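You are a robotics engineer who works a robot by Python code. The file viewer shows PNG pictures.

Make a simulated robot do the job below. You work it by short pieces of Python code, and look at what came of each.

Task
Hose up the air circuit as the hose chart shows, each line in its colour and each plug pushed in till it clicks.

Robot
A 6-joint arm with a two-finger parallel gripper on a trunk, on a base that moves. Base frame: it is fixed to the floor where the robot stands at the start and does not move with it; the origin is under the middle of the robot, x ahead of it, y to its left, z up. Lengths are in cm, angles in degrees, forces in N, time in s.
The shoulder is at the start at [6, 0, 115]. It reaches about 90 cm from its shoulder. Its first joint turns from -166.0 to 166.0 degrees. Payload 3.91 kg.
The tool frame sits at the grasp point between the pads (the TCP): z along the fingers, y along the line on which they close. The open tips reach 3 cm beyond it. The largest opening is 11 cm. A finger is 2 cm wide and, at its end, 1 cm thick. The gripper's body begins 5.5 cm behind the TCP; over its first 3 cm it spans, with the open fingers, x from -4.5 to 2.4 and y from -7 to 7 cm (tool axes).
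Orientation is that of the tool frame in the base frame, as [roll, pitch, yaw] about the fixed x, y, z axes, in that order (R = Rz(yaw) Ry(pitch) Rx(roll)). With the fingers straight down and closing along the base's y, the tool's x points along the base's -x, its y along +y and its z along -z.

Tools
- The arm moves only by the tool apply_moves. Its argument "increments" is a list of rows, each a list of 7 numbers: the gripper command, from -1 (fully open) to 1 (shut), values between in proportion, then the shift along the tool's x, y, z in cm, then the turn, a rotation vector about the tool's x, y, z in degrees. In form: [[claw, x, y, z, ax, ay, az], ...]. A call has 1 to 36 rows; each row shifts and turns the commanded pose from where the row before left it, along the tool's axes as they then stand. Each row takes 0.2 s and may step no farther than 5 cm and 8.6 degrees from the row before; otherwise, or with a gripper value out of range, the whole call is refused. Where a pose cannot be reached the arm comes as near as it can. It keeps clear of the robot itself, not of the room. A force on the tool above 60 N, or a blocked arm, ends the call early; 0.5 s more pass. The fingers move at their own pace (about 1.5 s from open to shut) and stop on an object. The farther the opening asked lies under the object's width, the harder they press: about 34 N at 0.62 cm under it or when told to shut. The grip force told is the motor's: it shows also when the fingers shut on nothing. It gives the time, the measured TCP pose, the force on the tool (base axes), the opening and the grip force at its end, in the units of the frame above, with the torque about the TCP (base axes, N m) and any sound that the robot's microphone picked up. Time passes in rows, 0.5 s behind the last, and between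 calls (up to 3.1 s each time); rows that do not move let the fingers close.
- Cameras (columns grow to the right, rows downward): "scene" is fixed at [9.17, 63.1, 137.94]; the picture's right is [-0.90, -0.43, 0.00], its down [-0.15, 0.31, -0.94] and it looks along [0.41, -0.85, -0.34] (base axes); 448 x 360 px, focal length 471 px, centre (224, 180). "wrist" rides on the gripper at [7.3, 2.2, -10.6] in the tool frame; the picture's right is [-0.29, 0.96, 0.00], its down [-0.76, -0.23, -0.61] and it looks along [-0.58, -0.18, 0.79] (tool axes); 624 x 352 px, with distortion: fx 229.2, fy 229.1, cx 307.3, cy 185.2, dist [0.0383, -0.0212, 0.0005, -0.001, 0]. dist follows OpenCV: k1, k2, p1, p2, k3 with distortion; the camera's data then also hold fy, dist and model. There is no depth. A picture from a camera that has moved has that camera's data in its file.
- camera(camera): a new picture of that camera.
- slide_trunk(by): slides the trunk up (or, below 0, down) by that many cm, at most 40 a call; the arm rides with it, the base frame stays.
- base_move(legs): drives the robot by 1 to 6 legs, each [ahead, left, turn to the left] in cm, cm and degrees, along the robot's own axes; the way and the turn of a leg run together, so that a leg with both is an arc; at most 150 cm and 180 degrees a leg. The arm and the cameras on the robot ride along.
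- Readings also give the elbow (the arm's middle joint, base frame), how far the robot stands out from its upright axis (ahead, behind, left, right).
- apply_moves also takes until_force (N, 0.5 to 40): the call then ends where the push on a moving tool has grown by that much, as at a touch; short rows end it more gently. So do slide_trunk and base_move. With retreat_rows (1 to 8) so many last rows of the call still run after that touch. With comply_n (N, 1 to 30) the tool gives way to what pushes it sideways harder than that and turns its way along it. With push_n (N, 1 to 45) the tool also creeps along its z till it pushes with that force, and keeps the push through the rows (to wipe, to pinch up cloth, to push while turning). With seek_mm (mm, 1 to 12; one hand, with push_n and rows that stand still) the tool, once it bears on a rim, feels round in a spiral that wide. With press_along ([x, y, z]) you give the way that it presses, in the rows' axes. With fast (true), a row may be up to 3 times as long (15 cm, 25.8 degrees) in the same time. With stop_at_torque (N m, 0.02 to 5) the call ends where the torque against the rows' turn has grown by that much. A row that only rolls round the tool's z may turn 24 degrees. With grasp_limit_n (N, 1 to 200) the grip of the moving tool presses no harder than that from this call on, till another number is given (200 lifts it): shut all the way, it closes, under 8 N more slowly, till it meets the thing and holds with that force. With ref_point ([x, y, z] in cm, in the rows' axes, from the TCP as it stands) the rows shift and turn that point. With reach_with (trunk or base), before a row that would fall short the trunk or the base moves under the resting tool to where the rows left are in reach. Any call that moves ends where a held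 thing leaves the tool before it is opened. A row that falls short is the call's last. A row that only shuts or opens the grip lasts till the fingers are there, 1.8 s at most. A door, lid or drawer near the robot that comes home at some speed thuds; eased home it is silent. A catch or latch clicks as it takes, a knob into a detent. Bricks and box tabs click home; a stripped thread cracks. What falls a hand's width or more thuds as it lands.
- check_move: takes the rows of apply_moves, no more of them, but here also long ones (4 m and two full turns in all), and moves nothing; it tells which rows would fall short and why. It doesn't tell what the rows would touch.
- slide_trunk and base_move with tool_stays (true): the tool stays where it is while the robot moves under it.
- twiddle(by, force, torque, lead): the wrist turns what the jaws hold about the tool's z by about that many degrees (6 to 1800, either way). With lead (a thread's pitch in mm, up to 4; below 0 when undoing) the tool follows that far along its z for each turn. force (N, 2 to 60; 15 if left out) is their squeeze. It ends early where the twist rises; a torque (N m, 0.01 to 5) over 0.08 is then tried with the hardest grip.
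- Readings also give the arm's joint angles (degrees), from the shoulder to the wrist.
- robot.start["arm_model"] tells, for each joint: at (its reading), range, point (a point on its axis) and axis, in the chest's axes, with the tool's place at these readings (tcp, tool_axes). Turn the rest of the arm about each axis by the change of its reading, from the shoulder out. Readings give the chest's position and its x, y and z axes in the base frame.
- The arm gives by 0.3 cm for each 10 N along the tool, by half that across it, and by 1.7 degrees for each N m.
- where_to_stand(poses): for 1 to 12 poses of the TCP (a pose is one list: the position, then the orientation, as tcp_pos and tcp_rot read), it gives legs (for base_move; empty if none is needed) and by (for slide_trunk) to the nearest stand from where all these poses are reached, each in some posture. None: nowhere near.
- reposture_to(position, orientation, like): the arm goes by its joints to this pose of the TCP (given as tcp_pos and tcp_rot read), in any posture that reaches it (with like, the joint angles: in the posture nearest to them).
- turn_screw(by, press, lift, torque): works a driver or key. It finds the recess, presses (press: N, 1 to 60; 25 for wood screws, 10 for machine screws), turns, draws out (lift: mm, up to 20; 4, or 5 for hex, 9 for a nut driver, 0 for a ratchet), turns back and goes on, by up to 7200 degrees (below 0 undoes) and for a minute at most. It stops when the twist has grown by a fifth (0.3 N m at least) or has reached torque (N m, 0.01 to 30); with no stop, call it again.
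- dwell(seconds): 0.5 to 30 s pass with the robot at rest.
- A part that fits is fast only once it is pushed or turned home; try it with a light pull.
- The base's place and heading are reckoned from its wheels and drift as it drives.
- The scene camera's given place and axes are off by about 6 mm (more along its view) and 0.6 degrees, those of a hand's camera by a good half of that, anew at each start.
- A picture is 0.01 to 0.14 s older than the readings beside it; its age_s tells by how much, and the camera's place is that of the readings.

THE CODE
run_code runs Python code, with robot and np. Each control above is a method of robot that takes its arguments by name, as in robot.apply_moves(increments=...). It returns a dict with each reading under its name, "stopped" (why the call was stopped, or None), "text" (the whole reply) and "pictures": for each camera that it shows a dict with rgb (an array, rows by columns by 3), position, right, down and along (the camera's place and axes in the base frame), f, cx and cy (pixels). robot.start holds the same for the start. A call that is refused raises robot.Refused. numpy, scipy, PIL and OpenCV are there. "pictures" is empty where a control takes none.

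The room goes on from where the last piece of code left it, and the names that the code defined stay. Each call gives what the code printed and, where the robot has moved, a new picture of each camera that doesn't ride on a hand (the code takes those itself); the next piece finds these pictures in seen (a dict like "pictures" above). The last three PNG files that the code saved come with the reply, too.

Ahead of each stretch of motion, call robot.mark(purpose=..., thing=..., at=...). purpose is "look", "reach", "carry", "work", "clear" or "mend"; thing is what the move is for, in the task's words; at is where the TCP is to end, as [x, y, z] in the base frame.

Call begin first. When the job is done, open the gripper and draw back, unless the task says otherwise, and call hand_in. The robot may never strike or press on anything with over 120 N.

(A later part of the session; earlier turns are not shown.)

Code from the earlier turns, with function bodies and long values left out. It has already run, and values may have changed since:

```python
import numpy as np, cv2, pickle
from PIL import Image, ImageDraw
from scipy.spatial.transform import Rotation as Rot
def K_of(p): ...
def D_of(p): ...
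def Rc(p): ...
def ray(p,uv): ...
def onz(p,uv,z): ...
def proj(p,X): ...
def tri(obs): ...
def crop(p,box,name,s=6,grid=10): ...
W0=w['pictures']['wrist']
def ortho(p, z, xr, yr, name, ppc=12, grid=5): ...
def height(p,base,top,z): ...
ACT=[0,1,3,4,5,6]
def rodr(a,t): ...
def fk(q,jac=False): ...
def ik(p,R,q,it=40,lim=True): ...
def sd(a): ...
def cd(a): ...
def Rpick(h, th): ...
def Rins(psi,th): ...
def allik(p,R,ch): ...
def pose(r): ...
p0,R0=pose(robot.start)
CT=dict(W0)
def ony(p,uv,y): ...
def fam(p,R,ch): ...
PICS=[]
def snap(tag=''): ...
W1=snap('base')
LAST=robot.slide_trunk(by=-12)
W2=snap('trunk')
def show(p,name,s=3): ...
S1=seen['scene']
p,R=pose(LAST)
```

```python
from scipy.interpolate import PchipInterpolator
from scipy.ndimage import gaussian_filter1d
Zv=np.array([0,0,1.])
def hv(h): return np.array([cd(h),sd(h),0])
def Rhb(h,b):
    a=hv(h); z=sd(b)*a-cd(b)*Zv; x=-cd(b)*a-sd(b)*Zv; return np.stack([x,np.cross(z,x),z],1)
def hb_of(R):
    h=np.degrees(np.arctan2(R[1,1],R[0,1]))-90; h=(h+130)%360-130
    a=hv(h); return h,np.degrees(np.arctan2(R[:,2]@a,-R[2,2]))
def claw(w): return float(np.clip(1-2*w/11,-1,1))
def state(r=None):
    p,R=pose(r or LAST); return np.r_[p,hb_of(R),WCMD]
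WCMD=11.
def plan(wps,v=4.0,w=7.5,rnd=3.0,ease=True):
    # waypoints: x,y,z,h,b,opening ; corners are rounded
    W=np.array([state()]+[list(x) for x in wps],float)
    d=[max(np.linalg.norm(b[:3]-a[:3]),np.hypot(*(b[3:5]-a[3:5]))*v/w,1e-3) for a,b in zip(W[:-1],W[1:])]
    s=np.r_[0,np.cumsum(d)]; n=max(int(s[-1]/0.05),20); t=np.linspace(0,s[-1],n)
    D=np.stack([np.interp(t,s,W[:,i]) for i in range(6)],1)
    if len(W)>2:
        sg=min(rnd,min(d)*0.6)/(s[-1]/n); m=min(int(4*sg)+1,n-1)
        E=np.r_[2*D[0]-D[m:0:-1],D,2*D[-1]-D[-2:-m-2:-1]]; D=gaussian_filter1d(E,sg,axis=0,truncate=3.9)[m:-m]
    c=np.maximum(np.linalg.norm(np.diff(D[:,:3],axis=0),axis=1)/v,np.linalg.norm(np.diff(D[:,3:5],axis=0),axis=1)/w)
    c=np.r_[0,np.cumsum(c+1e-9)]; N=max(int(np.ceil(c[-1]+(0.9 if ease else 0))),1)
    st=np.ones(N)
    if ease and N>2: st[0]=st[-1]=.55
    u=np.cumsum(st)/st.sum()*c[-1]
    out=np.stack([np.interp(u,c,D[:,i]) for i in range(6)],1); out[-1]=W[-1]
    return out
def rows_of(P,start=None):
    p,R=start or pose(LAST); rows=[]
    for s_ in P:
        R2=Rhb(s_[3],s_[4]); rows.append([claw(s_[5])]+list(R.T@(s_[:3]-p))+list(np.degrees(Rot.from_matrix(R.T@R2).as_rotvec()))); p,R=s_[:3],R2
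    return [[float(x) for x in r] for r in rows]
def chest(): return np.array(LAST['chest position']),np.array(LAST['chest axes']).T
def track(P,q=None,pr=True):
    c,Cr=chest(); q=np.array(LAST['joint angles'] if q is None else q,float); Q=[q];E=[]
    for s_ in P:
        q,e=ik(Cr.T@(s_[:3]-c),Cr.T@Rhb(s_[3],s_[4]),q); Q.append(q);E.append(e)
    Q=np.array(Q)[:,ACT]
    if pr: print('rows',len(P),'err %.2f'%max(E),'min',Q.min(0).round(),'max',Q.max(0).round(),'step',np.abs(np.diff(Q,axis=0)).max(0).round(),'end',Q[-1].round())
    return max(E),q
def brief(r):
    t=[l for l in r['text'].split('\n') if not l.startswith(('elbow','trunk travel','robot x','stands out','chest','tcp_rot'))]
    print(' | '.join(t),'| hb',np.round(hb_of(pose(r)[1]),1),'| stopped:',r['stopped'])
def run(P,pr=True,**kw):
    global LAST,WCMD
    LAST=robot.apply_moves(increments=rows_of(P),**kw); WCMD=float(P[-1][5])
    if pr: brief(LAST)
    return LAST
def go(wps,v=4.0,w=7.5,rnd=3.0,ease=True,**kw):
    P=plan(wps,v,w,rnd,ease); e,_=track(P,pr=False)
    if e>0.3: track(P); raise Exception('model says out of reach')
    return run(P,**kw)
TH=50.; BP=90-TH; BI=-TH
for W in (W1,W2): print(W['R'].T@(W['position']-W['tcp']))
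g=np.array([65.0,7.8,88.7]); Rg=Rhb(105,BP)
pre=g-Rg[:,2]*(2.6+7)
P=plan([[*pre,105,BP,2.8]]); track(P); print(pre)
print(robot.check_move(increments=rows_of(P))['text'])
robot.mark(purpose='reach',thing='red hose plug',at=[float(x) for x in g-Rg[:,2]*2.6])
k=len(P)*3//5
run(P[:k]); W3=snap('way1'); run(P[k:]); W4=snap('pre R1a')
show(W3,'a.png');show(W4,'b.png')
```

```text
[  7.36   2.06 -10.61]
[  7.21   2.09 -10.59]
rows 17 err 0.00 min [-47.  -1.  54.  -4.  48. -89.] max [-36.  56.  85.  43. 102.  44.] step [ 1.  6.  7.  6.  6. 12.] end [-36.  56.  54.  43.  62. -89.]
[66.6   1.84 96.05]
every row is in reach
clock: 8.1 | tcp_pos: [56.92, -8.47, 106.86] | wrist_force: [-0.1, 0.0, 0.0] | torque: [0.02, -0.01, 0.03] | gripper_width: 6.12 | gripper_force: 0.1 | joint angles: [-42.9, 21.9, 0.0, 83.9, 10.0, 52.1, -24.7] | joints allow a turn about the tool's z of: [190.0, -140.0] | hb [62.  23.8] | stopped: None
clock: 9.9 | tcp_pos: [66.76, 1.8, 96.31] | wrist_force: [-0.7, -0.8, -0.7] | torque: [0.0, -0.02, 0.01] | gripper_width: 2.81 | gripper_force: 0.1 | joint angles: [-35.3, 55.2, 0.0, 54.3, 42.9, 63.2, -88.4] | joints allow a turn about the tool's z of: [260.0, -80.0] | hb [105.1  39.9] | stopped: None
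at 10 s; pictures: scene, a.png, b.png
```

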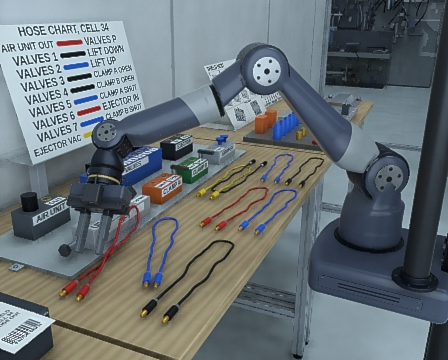

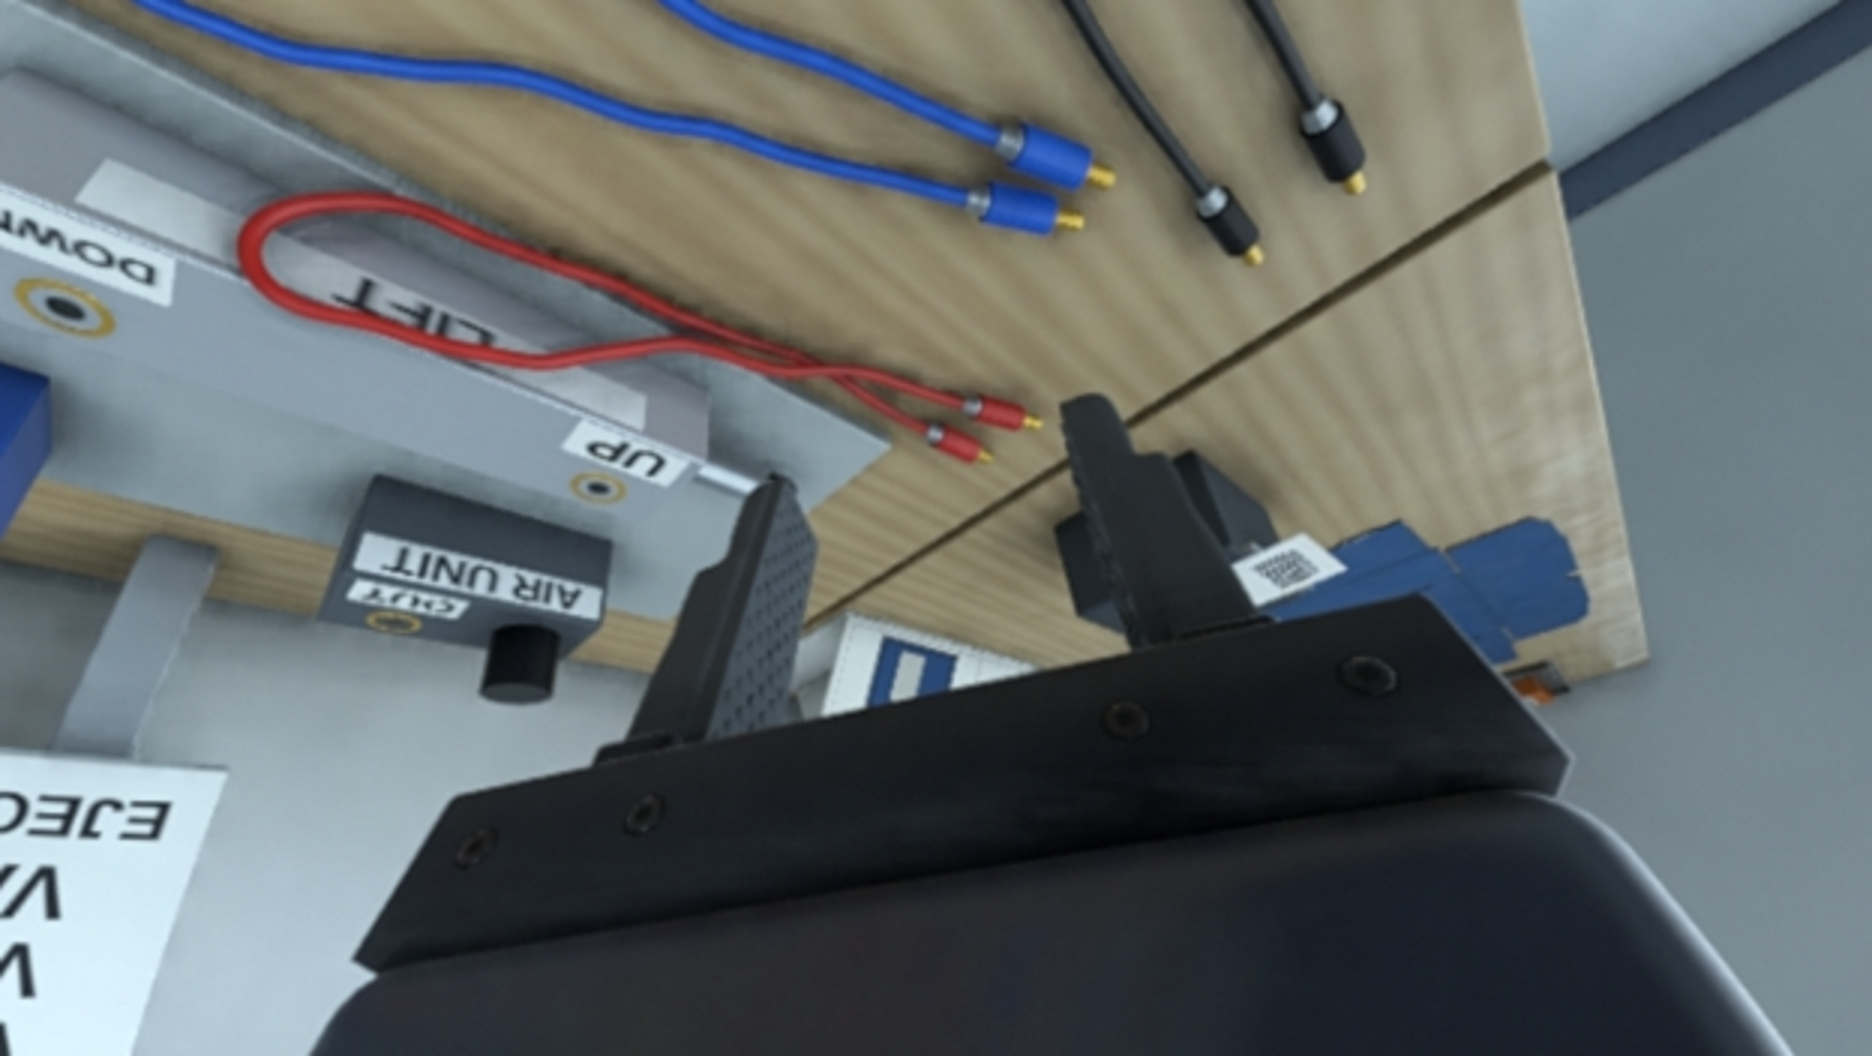

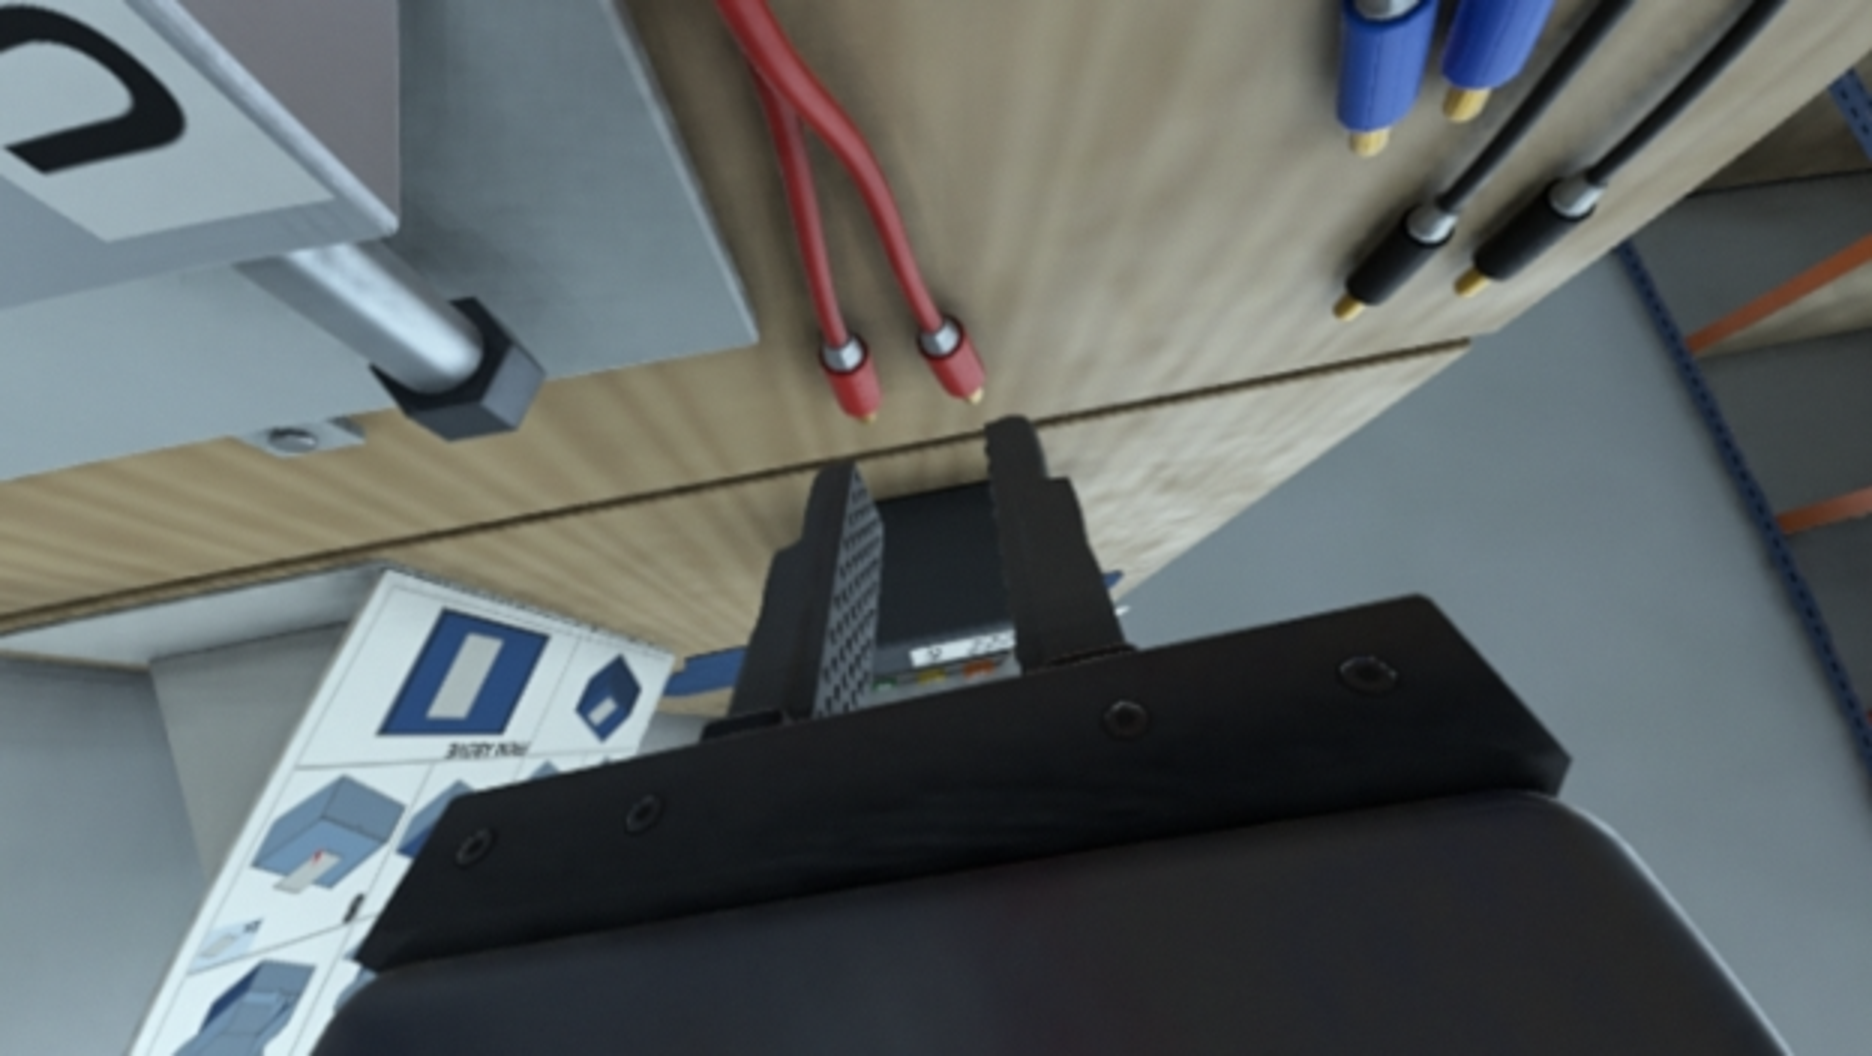

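```python
def sheet(items,name,r=12,s=12,cols=5,marks=None):
    tiles=[]
    for it in items:
        p,uv=it[0],it[1]; u,v=uv
        M=np.array([[1/s,0,u-r+0.5/s],[0,1/s,v-r+0.5/s]])
        t=cv2.warpAffine(p['rgb'],M,(2*r*s,2*r*s),flags=cv2.INTER_CUBIC|cv2.WARP_INVERSE_MAP)
        im=Image.fromarray(t); d=ImageDraw.Draw(im); c=r*s
        for a,b in ((-14,-5),(5,14)):
            d.line([c+a,c,c+b,c],fill=(0,255,0)); d.line([c,c+a,c,c+b],fill=(0,255,0))
        d.text((3,3),'%s %.1f,%.1f'%(it[2] if len(it)>2 else '',u,v),fill=(255,255,0)); d.rectangle([0,0,2*c-1,2*c-1],outline=(255,255,255)); tiles.append(im)
    w=2*r*s; rows=-(-len(tiles)//cols); out=Image.new('RGB',(w*min(cols,len(tiles)),w*rows))
    for i,t in enumerate(tiles): out.paste(t,((i%cols)*w,(i//cols)*w))
    out.save(name)
OBS={'plate':{1:(446,128),2:(471.3,149.8),3:(297,148),4:(251.5,114)},
'UP':{1:(402.3,170.5),2:(419.3,199.7),3:(199,162.5)},
'DOWN':{1:(344.3,186.5),2:(350.3,216.3),3:(21.3,102.3)},
'R1a':{1:(470.3,97),2:(504.3,114.3),3:(346,141),4:(325,132)},
'R1b':{1:(469.3,111.5),2:(502.3,131),3:(329.5,152),4:(290,137.5)},
'K1a':{1:(470,15),2:(512,16.5),3:(452,61.5),4:(488,95.5)},
'K1b':{1:(469,39.3),2:(509,45.5),3:(418.5,86),4:(447,103)},
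'B1a':{1:(427,66.5),2:(455,78.5),3:(369.5,59.5),4:(487,36.5)},
'B1b':{1:(430,74),2:(458,87.5),3:(359.5,73.5),4:(455.5,48)},
'seam':{3:(515.5,54),4:(489.5,113.5)}}
it=[(PICS[i],uv,k+str(i)) for k,o in OBS.items() for i,uv in o.items()]
sheet(it[:18],'a.png',cols=6); sheet(it[18:],'b.png',cols=6)
for k,o in OBS.items(): print(k,*tri([(PICS[i],uv) for i,uv in o.items()]))
for W in PICS: print(W['R'].T@(W['position']-W['tcp']), Rot.from_matrix(W['R'].T@Rc(W)).as_rotvec(degrees=True))
```

```text
plate [69.57  4.8  89.85] [array([ 0.3, -1.2]), array([ 0.9, -0.1]), array([-2.7,  0.5]), array([0.8, 0.3])]
UP [76.4  -7.52 94.15] [array([ 0.9, -0.6]), array([ 0.6, -0.5]), array([-3.6, -0.1])]
DOWN [ 78.58 -23.62  92.58] [array([0.8, 0.4]), array([ 0.1, -0.3]), array([-3.1, -2.1])]
R1a [63.25  9.94 89.77] [array([ 0.8, -1.2]), array([0.4, 0.2]), array([-2.3,  0. ]), array([1. , 0.4])]
R1b [66.85 10.09 89.76] [array([ 0.8, -1.4]), array([-0.2, -0.1]), array([-2.2,  0.3]), array([0.3, 1.2])]
K1a [46.69  8.62 89.36] [array([ 1.3, -0.8]), array([0.6, 0.3]), array([-2.3, -1. ]), array([ 1.7, -0. ])]
K1b [50.9   8.82 89.41] [array([ 1.4, -1.4]), array([0.4, 0.5]), array([-3.1, -0.8]), array([1.8, 0.5])]
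B1a [53.53  0.68 89.48] [array([ 1.7, -1.2]), array([0.6, 0. ]), array([-3.8, -0.5]), array([ 3.8, -1.6])]
B1b [55.28  1.28 89.51] [array([ 1.6, -1.2]), array([ 0.6, -0.1]), array([-3.9, -0.1]), array([ 3.6, -1.4])]
seam [40.2  15.59 88.17] [array([-0. ,  0.1]), array([ 0. , -0.1])]
[  7.31   2.2  -10.71] [-25.83 -34.88 102.44]
[  7.36   2.06 -10.61] [-25.86 -34.85 102.47]
[  7.21   2.09 -10.59] [-25.9  -34.68 102.4 ]
[  7.26   2.3  -10.78] [-25.71 -34.57 102.59]
[  7.3    2.27 -10.72] [-25.76 -34.69 102.58]
at 10 s; pictures: a.png, b.png
```

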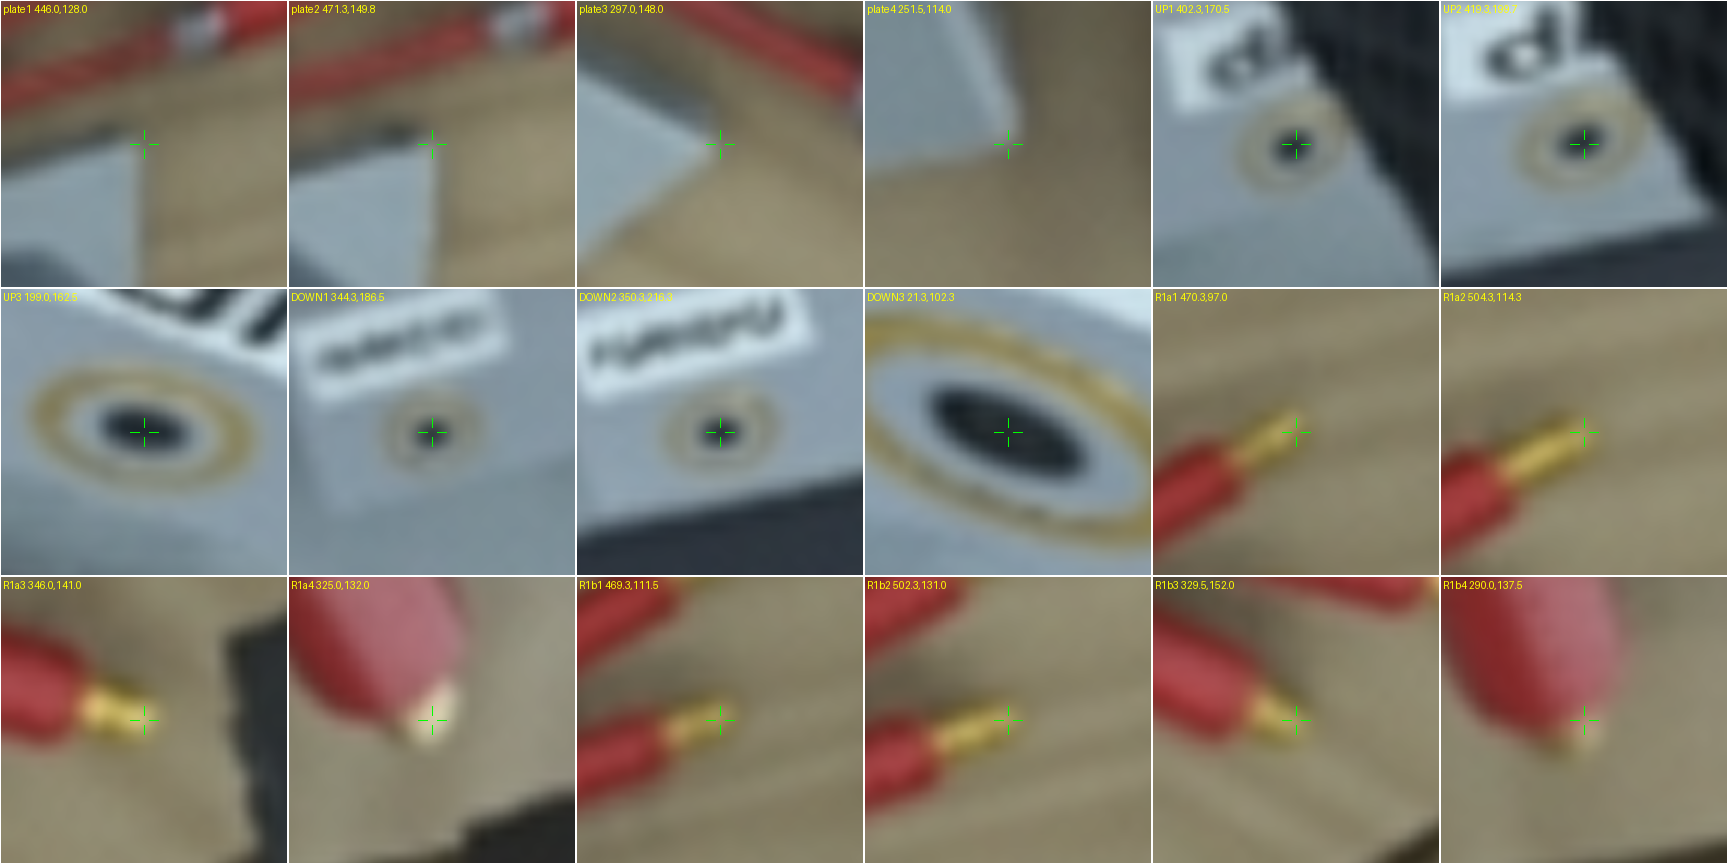

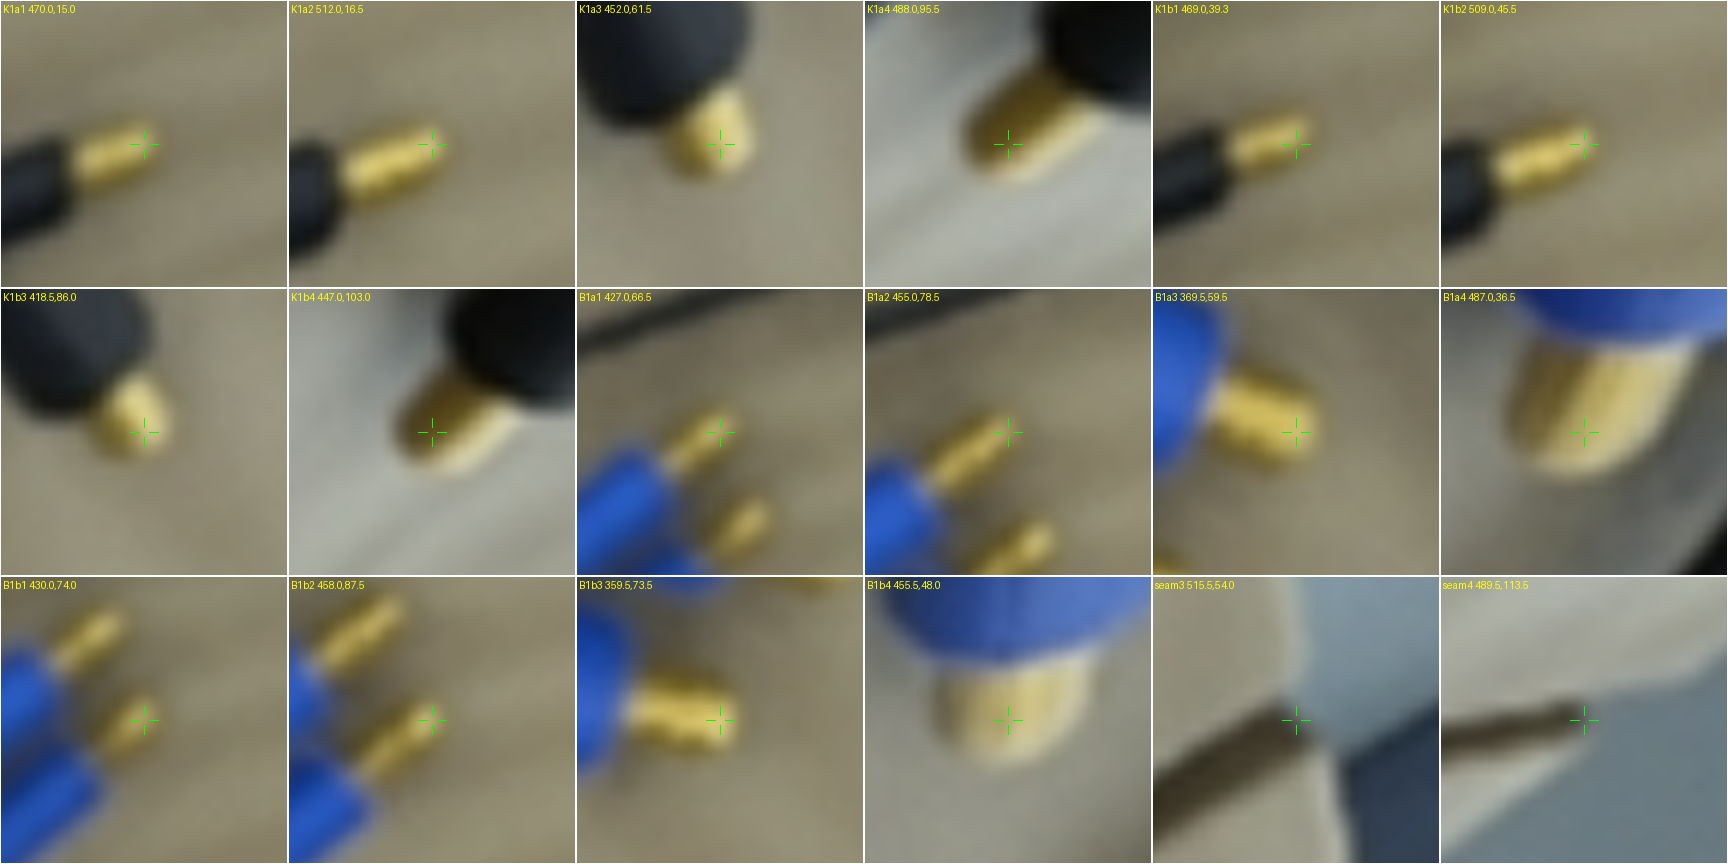

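```python
FO=[(2,+1,+1,(392.5,123.0)),(2,-1,+1,(394.7,149.5)),(2,+1,-1,(229.5,169)),(2,-1,-1,(242,188.3)),
    (3,+1,+1,(353,134.5)),(3,-1,+1,(356.5,160)),(3,+1,-1,(262.5,159)),(3,-1,-1,(272.3,180.5)),
    (4,+1,+1,(328,141.5)),(4,+1,-1,(285,153.5)),(4,-1,-1,(294.3,175.5))]
sheet([(PICS[i],uv,str((i,a,b))) for i,a,b,uv in FO],'a.png',cols=6)
```

```text
at 10 s; pictures: a.png
```

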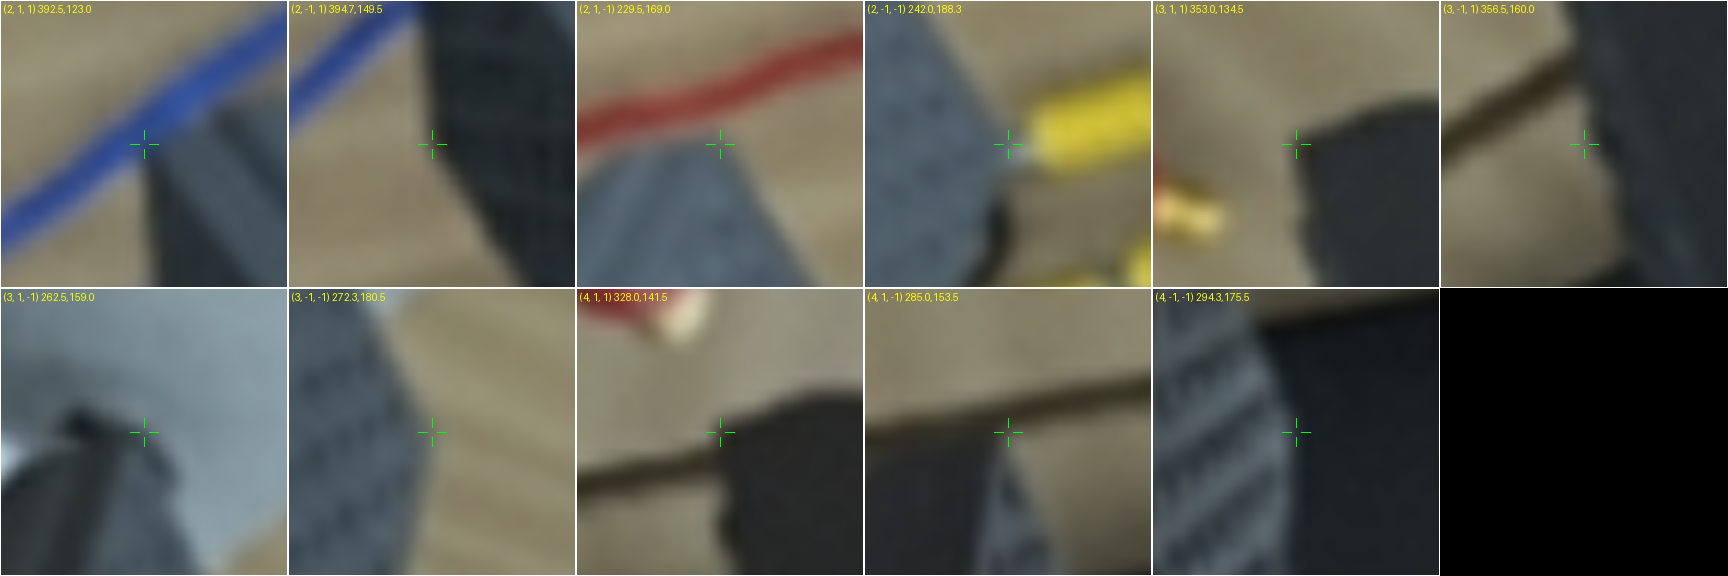

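```python
from scipy.optimize import least_squares
FO=[f for f in FO if f[:3] not in ((3,-1,1),(3,1,-1))]
CP0=np.array([7.3,2.2,-10.65]); 
al=np.array([-0.58,-0.18,0.79]); 
CR0=Rot.from_matrix([W['R'].T@Rc(W) for W in PICS]).mean().as_matrix()
KW=K_of(W0); DW=D_of(W0)
def pj(c):
    n=c[...,:2]/c[...,2:]; r2=(n**2).sum(-1); k=DW; f=1+k[0]*r2+k[1]*r2**2; x,y=n[...,0],n[...,1]
    u=x*f+2*k[2]*x*y+k[3]*(r2+2*x*x); v=y*f+k[2]*(r2+2*y*y)+2*k[3]*x*y
    return np.stack([u*KW[0,0]+KW[0,2],v*KW[1,1]+KW[1,2]],-1)
def toolpose(W):
    Ra=Rc(W)@CR0.T; R=Rot.from_matrix([Ra,W['R']]).mean(weights=[WC,1-WC]).as_matrix()
    return WC*(W['position']-Ra@CP0)+(1-WC)*W['tcp'],R
WC=0.5
def rv(v): return Rot.from_rotvec(v,degrees=True).as_matrix()
def BA(OBS,extra=None,pr=True,sig=0.6):
    global CP,CR,PTS
    ks=list(OBS); ids=sorted({i for o in OBS.values() for i in o}); TP={i:toolpose(PICS[i]) for i in ids}
    X0=np.array([tri([(PICS[i],uv) for i,uv in OBS[k].items()])[0] for k in ks])
    def unpack(x): return x[:3],x[3:6],x[6:9],x[9:9+3*len(ks)].reshape(-1,3),x[9+3*len(ks):].reshape(-1,6)
    def f(x,det=False):
        dp,dr,fg,X,dP=unpack(x); cp=CP0+dp; cr=CR0@rv(dr); r=[]; cam={}; D={}
        for j,i in enumerate(ids):
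            p,R=TP[i]; R=rv(dP[j,3:])@R; cam[i]=(p+dP[j,:3]+R@cp,R@cr)
        for j,k in enumerate(ks):
            for i,uv in OBS[k].items():
                e=pj((X[j]-cam[i][0])@cam[i][1])-uv; r+=list(e/sig); D.setdefault(k,[]).append(e.round(1).tolist())
        for i,a,b,uv in FO:
            e=pj((np.array([a*(0.95+fg[0]),b*(PICS[i]['w']/2+fg[2]),2.95+fg[1]])-cp)@cr)-uv; r+=list(e/0.7); D.setdefault('f',[]).append(e.round(1).tolist())
        r+=list(dp/0.35)+list(dr/0.4)+list(fg/[.07,.1,.04])+list((dP/[.06,.06,.06,.08,.08,.08]).ravel())
        if extra: r+=list(extra(dict(zip(ks,X))))
        return D if det else np.array(r)
    s=least_squares(f,np.r_[np.zeros(9),X0.ravel(),np.zeros(6*len(ids))],loss='soft_l1')
    dp,dr,fg,X,dP=unpack(s.x); CP=CP0+dp; CR=CR0@rv(dr); PTS=dict(zip(ks,X))
    sg=np.sqrt(np.diag(np.linalg.inv(s.jac.T@s.jac)))
    if pr:
        print('cost',round(s.cost,1),'dp',dp,'dr',dr,'fg',fg,'sig',sg[:9]); D=f(s.x,True)
        for j,k in enumerate(ks): print(k,X[j],sg[9+3*j:12+3*j],D[k] if pr>1 else np.abs(D[k]).max())
        print('f',D['f']); print(dict(zip(ids,dP.round(2).tolist())))
    return s
for WC in (0,1,.5):
    print(WC, BA(OBS,lambda P:[(P['UP'][2]-P['DOWN'][2])/0.03],pr=False).cost, CP)
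_=BA(OBS,lambda P:[(P['UP'][2]-P['DOWN'][2])/0.03],pr=2)
```

```text
0 12.07047647832447 [  7.77   2.15 -10.58]
1 13.231917591981627 [  7.74   2.12 -10.56]
0.5 12.24010985405672 [  7.76   2.13 -10.57]
cost 12.2 dp [ 0.46 -0.07  0.08] dr [0.21 0.04 0.13] fg [-0.02 -0.02  0.06] sig [0.07 0.06 0.12 0.18 0.19 0.16 0.02 0.1  0.03]
plate [69.83  5.4  88.77] [0.09 0.2  0.17] [[-0.2, 0.1], [0.9, 0.1], [-0.2, 0.7], [0.2, -0.4]]
UP [76.41 -7.45 93.48] [0.44 0.22 0.37] [[-0.1, 0.5], [0.1, -0.2], [0.1, -0.1]]
DOWN [ 76.88 -23.47  93.48] [0.45 0.17 0.37] [[0.2, 0.2], [0.5, -0.3], [-0.1, -0.1]]
R1a [63.25 10.57 88.8 ] [0.08 0.17 0.15] [[-0.1, -0.1], [0.2, 0.2], [0.0, 0.2], [0.1, -0.2]]
R1b [66.95 10.75 88.72] [0.08 0.19 0.15] [[0.0, -0.4], [-0.4, -0.1], [0.0, 0.2], [-0.1, 0.1]]
K1a [46.27  9.07 88.58] [0.1  0.11 0.14] [[-0.2, 0.2], [-0.3, 0.2], [0.6, -0.5], [-0.4, 0.5]]
K1b [50.54  9.32 88.56] [0.09 0.12 0.15] [[0.1, -0.5], [-0.3, 0.1], [-0.2, -0.5], [-0.1, 0.6]]
B1a [53.23  1.   88.63] [0.08 0.1  0.12] [[0.4, -0.2], [-0.1, 0.0], [-0.2, -0.0], [0.0, 0.0]]
B1b [55.03  1.65 88.62] [0.08 0.11 0.13] [[0.4, -0.3], [0.1, -0.2], [-0.5, 0.2], [0.1, -0.1]]
seam [39.95 15.64 87.56] [0.15 0.18 0.17] [[0.1, 0.4], [0.1, -0.4]]
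f [[0.2, 0.6], [0.0, 0.1], [0.2, -0.8], [-0.0, 0.1], [0.1, 0.1], [0.2, 0.2], [-0.4, 0.1], [-0.0, -0.3], [-0.2, -0.3]]
{1: [-0.03, 0.03, 0.01, 0.05, 0.03, 0.05], 2: [0.02, -0.0, -0.02, -0.02, -0.02, 0.01], 3: [0.01, -0.05, 0.03, 0.0, -0.02, -0.01], 4: [-0.0, 0.01, -0.01, -0.0, 0.01, -0.03]}
at 10 s; pictures: none, as the robot has not moved
```

```python
def cal(W):
    if 'tcp' not in W: return W
    p,R=toolpose(W); c=dict(W); c['position']=p+R@CP; M=R@CR; c['right'],c['down'],c['along']=M.T; return c
def circ(c,a,r,n=32):
    a=np.array(a,float)/np.linalg.norm(a); u=np.cross(a,[0.3,0.2,1.]); u/=np.linalg.norm(u); v=np.cross(a,u); t=np.linspace(0,2*np.pi,n,endpoint=False)
    return np.array(c)+r*(np.outer(np.cos(t),u)+np.outer(np.sin(t),v))
PL=dict(rt=.33,lt=1.4,rb=.72,lb=3.0,rc=.45,lc=.7)
def plug_polys(c,tip,a):
    a=np.array(a,float); a/=np.linalg.norm(a); tip=np.array(tip); out=[]; s=0
    for r,l in ((PL['rt'],PL['lt']),(PL['rb'],PL['lb']),(PL['rc'],PL['lc'])):
        P=np.r_[circ(tip-a*s,a,r),circ(tip-a*(s+l),a,r)]; s+=l
        out.append(cv2.convexHull(proj(c,P).astype(np.float32))[:,0])
    return out
def view(c,ctr,r,s,polys=(),pts=(),label='',ticks=True):
    u,v=np.round(ctr); M=np.array([[1/s,0,u-r+0.5/s],[0,1/s,v-r+0.5/s]])
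    im=Image.fromarray(cv2.warpAffine(c['rgb'],M,(2*r*s,2*r*s),flags=cv2.INTER_CUBIC|cv2.WARP_INVERSE_MAP)); d=ImageDraw.Draw(im)
    T=lambda P:[((x-u+r)*s,(y-v+r)*s) for x,y in np.atleast_2d(P)]
    for P in polys: q=T(P); d.line(q+[q[0]],fill=(0,255,0))
    for P in pts:
        x,y=T(P)[0]; d.line([x-5,y,x+5,y],fill=(255,0,255)); d.line([x,y-5,x,y+5],fill=(255,0,255))
    if ticks:
        g=10 if s>=5 else 20
        for x in range(int(-(-(u-r)//g)*g),int(u+r),g): X=(x-u+r)*s; d.line([X,0,X,6],fill=(255,255,0)); d.text((X+2,6),str(x),fill=(255,255,0))
        for y in range(int(-(-(v-r)//g)*g),int(v+r),g): Y=(y-v+r)*s; d.line([0,Y,6,Y],fill=(255,255,0)); d.text((8,Y-5),str(y),fill=(255,255,0))
    d.text((40,2*r*s-14),label,fill=(255,255,255)); return im
def tile(ims,name,cols=3):
    w=max(i.width for i in ims);h=max(i.height for i in ims); out=Image.new('RGB',(w*min(cols,len(ims)),h*(-(-len(ims)//cols))))
    for i,t in enumerate(ims): out.paste(t,((i%cols)*w,(i//cols)*h))
    out.save(name)
def pview(W,tip,a,r=32,s=8,label=''):
    c=cal(W); a=np.array(a,float); return view(c,proj(c,np.array(tip)-2.5*a),r,s,plug_polys(c,tip,a),label=label)
col={'R1a':{2:(479.7,127.7),3:(324,135.3),4:(312,111)},'R1b':{2:(478.3,139.7),3:(311,144.5),4:(280,116.5)},
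     'K1a':{2:(481.5,28.5),3:(439.5,36.5),4:(525,63.5)},'K1b':{2:(480,56.5),3:(403.5,66),4:(477,73)},
     'B1a':{2:(430.7,95.7),3:(336,47)},'B1b':{2:(435,106),3:(325,66.5)}}
DIR={}
for k,o in col.items():
    X,e=tri([(cal(PICS[i]),uv) for i,uv in o.items()]); d=PTS[k]-X; DIR[k]=np.degrees(np.arctan2(d[1],d[0])); print(k,X,e,np.linalg.norm(d),DIR[k])
tile([pview(PICS[i],PTS[k]+0.1*hv(DIR[k]),hv(DIR[k]),label=k) for k in ('R1a','K1b') for i in (2,3,4)],'a.png')
```

```text
R1a [64.8   6.5  88.68] [array([ 0.6, -0.2]), array([-0.7, -0.1]), array([ 0.5, -0.2])] 4.346982119195736 110.8210530833975
R1b [67.6   6.49 88.73] [array([ 0.4, -0.1]), array([-0.5, -0. ]), array([ 0.4, -0.2])] 4.308278019987275 98.70943465565546
K1a [46.52  4.7  88.53] [array([-0.1, -0.1]), array([-0.2, -0.1]), array([-0.1,  0.4])] 4.381242246228919 93.25233066814774
K1b [50.78  4.92 88.6 ] [array([ 0.2, -0.2]), array([-0.4, -0.1]), array([0.1, 0.3])] 4.398801412025639 93.0578661356923
B1a [54.94 -3.15 88.85] [array([0.1, 0.1]), array([-0. , -0.3])] 4.497164477289165 112.33916924536445
B1b [57.07 -2.49 89.12] [array([0., 0.]), array([ 0. , -0.1])] 4.648494200428694 116.28672113425824
at 10 s; pictures: a.png
```

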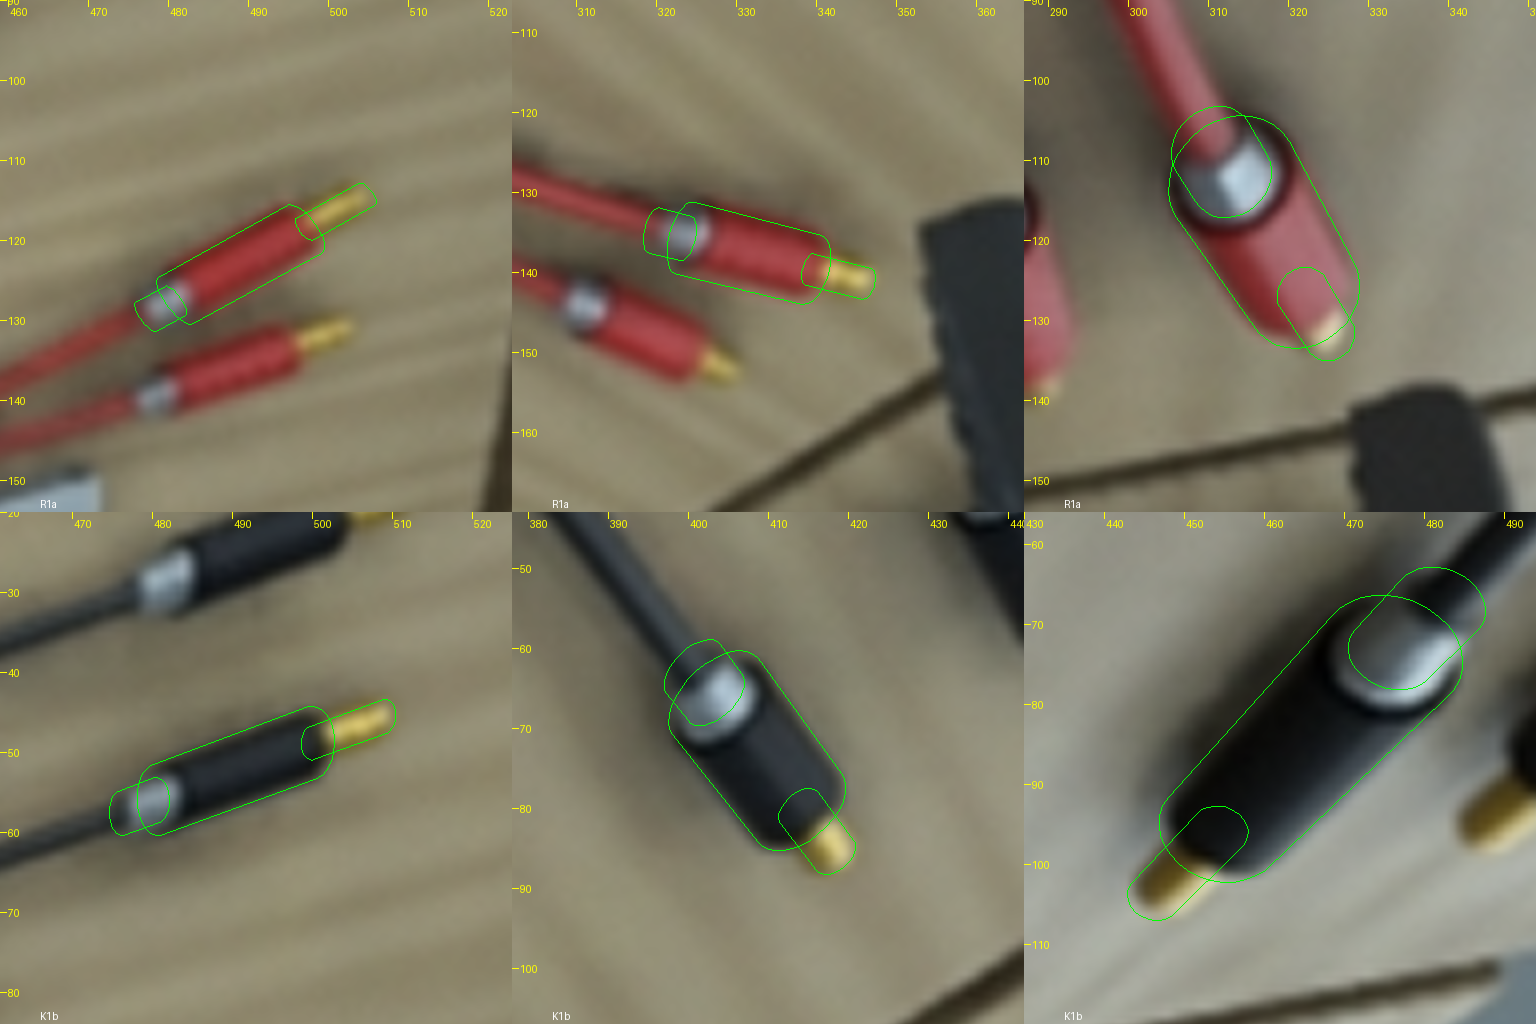

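```python
PL=dict(rt=.3,lt=1.45,rb=.66,lb=2.8,rc=.42,lc=.6)
ZT=88.0
def cur():
    return toolpose(PICS[-1])
def gpose(tip,h,clear=0.05,side=0.,back=2.7,b=None):
    b=BP if b is None else b
    R=Rhb(h,b); f=np.array([tip[0],tip[1],0])-back*hv(h)+side*R[:,1]; f[2]=ZT+clear+sd(b)*1.0
    return f-3*R[:,2]
tipA=PTS['R1a']+0.1*hv(110.8); h=110.5
G=gpose(tipA,h,side=0.15); print(G)
robot.mark(purpose='reach',thing='red hose plug',at=[float(x) for x in G])
go([[*(G+[0,0,3.0]-0.8*hv(h)),h,BP,2.2],[*(G+[0,0,1.5]),h,BP,2.2]],v=2.5)
W=snap('low R1a'); print(cur()[0])
tile([pview(W,tipA,hv(110.8),r=60,s=8)],'a.png')
```

```text
[64.7   6.27 90.99]
clock: 11.1 | tcp_pos: [64.44, 6.26, 92.32] | wrist_force: [0.1, 0.4, 0.3] | torque: [0.02, -0.02, 0.0] | gripper_width: 2.27 | gripper_force: 0.0 | joint angles: [-39.5, 61.3, 0.0, 50.0, 44.0, 62.1, -91.1] | joints allow a turn about the tool's z of: [260.0, -80.0] | hb [110.4  40.2] | stopped: None
[64.48  6.24 92.34]
at 11 s; pictures: scene, a.png
```

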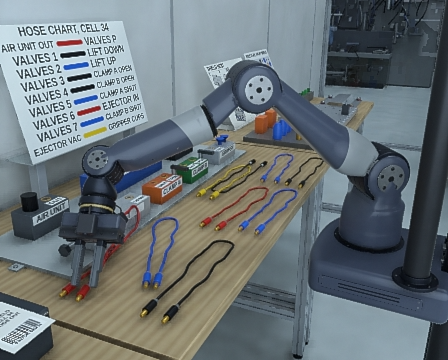

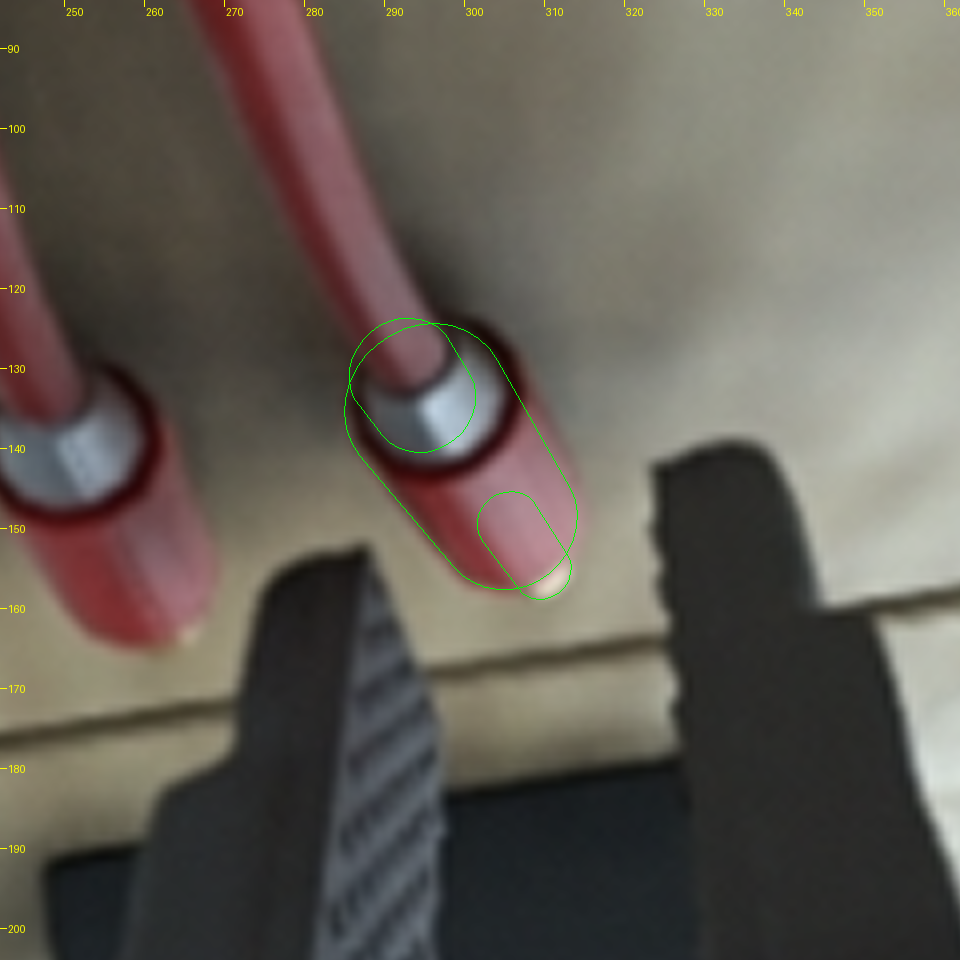

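```python
LOG=[]
EST=list(cur())
def state():
    return np.r_[EST[0],hb_of(EST[1]),WCMD]
def rows_of(P,start=None):
    p,R=start or EST; rows=[]
    for s_ in P:
        R2=Rhb(s_[3],s_[4]); rows.append([claw(s_[5])]+list(R.T@(s_[:3]-p))+list(np.degrees(Rot.from_matrix(R.T@R2).as_rotvec()))); p,R=s_[:3],R2
    return [[float(x) for x in r] for r in rows]
def after(pred=None,tag='',pr=True):
    W=snap(tag); p,R=toolpose(W); Ra=Rc(W)@CR0.T; pc=W['position']-Ra@CP0
    W['F']=LAST['wrist_force']; W['pred']=pred
    if pred is not None and np.linalg.norm(p-pred[0])<0.4:
        LOG.append(np.r_[W['tcp']-pred[0],pc-pred[0]])
        p=0.5*(p+pred[0]); R=Rot.from_matrix([R,pred[1]]).mean().as_matrix()
    EST[:]=[p,R]; W['est']=(p,R)
    if pr: brief(LAST); print('   pic',len(PICS)-1,'est',p,'tcp',W['tcp'],'cam',pc,'pred',None if pred is None else pred[0])
    return W
def run(P,pr=True,tag='',**kw):
    global LAST,WCMD
    LAST=robot.apply_moves(increments=rows_of(P),**kw); WCMD=float(P[-1][5])
    free=not LAST['stopped'] and not any(k in kw for k in('push_n','comply_n'))
    return after((np.array(P[-1][:3]),Rhb(*P[-1][3:5])) if free else None,tag,pr)
def brief(r):
    t=[l for l in r['text'].split('\n') if not l.startswith(('elbow','trunk travel','robot x','stands out','chest','tcp_rot','joints allow','tcp_pos'))]
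    print(' | '.join(t),'| hb',np.round(hb_of(pose(r)[1]),1),'| stopped:',r['stopped'])
P=np.array([[*(G+[0,0,dz]),h,BP,2.2] for dz in (0.9,0.55,0.35,0.25,0.15,0.05,-0.05,-0.15,-0.25,-0.35,-0.45)])
W=run(P,until_force=3)
print('lowest corner z',EST[0][2]-3*cd(BP)-sd(BP))
tile([pview(W,tipA,hv(110.8),r=60,s=8)],'a.png')
```

```text
clock: 13.6 | wrist_force: [0.4, -0.8, 0.3] | torque: [-0.02, -0.01, 0.0] | gripper_width: 2.27 | gripper_force: 0.1 | joint angles: [-39.4, 63.0, 0.0, 49.3, 44.3, 61.5, -91.9] | stopped in row 10: the force on the tool changed by as much as was asked; the commanded pose now lies on the row's line, as far along as the tool got | hb [110.3  40.2] | stopped: stopped in row 10: the force on the tool changed by as much as was asked; the commanded pose now lies on the row's line, as far along as the tool got
   pic 6 est [64.8   6.23 90.9 ] tcp [64.8  6.3 90.9] cam [64.81  6.16 90.9 ] pred None
lowest corner z 87.95955824384264
at 14 s; pictures: scene, a.png
```

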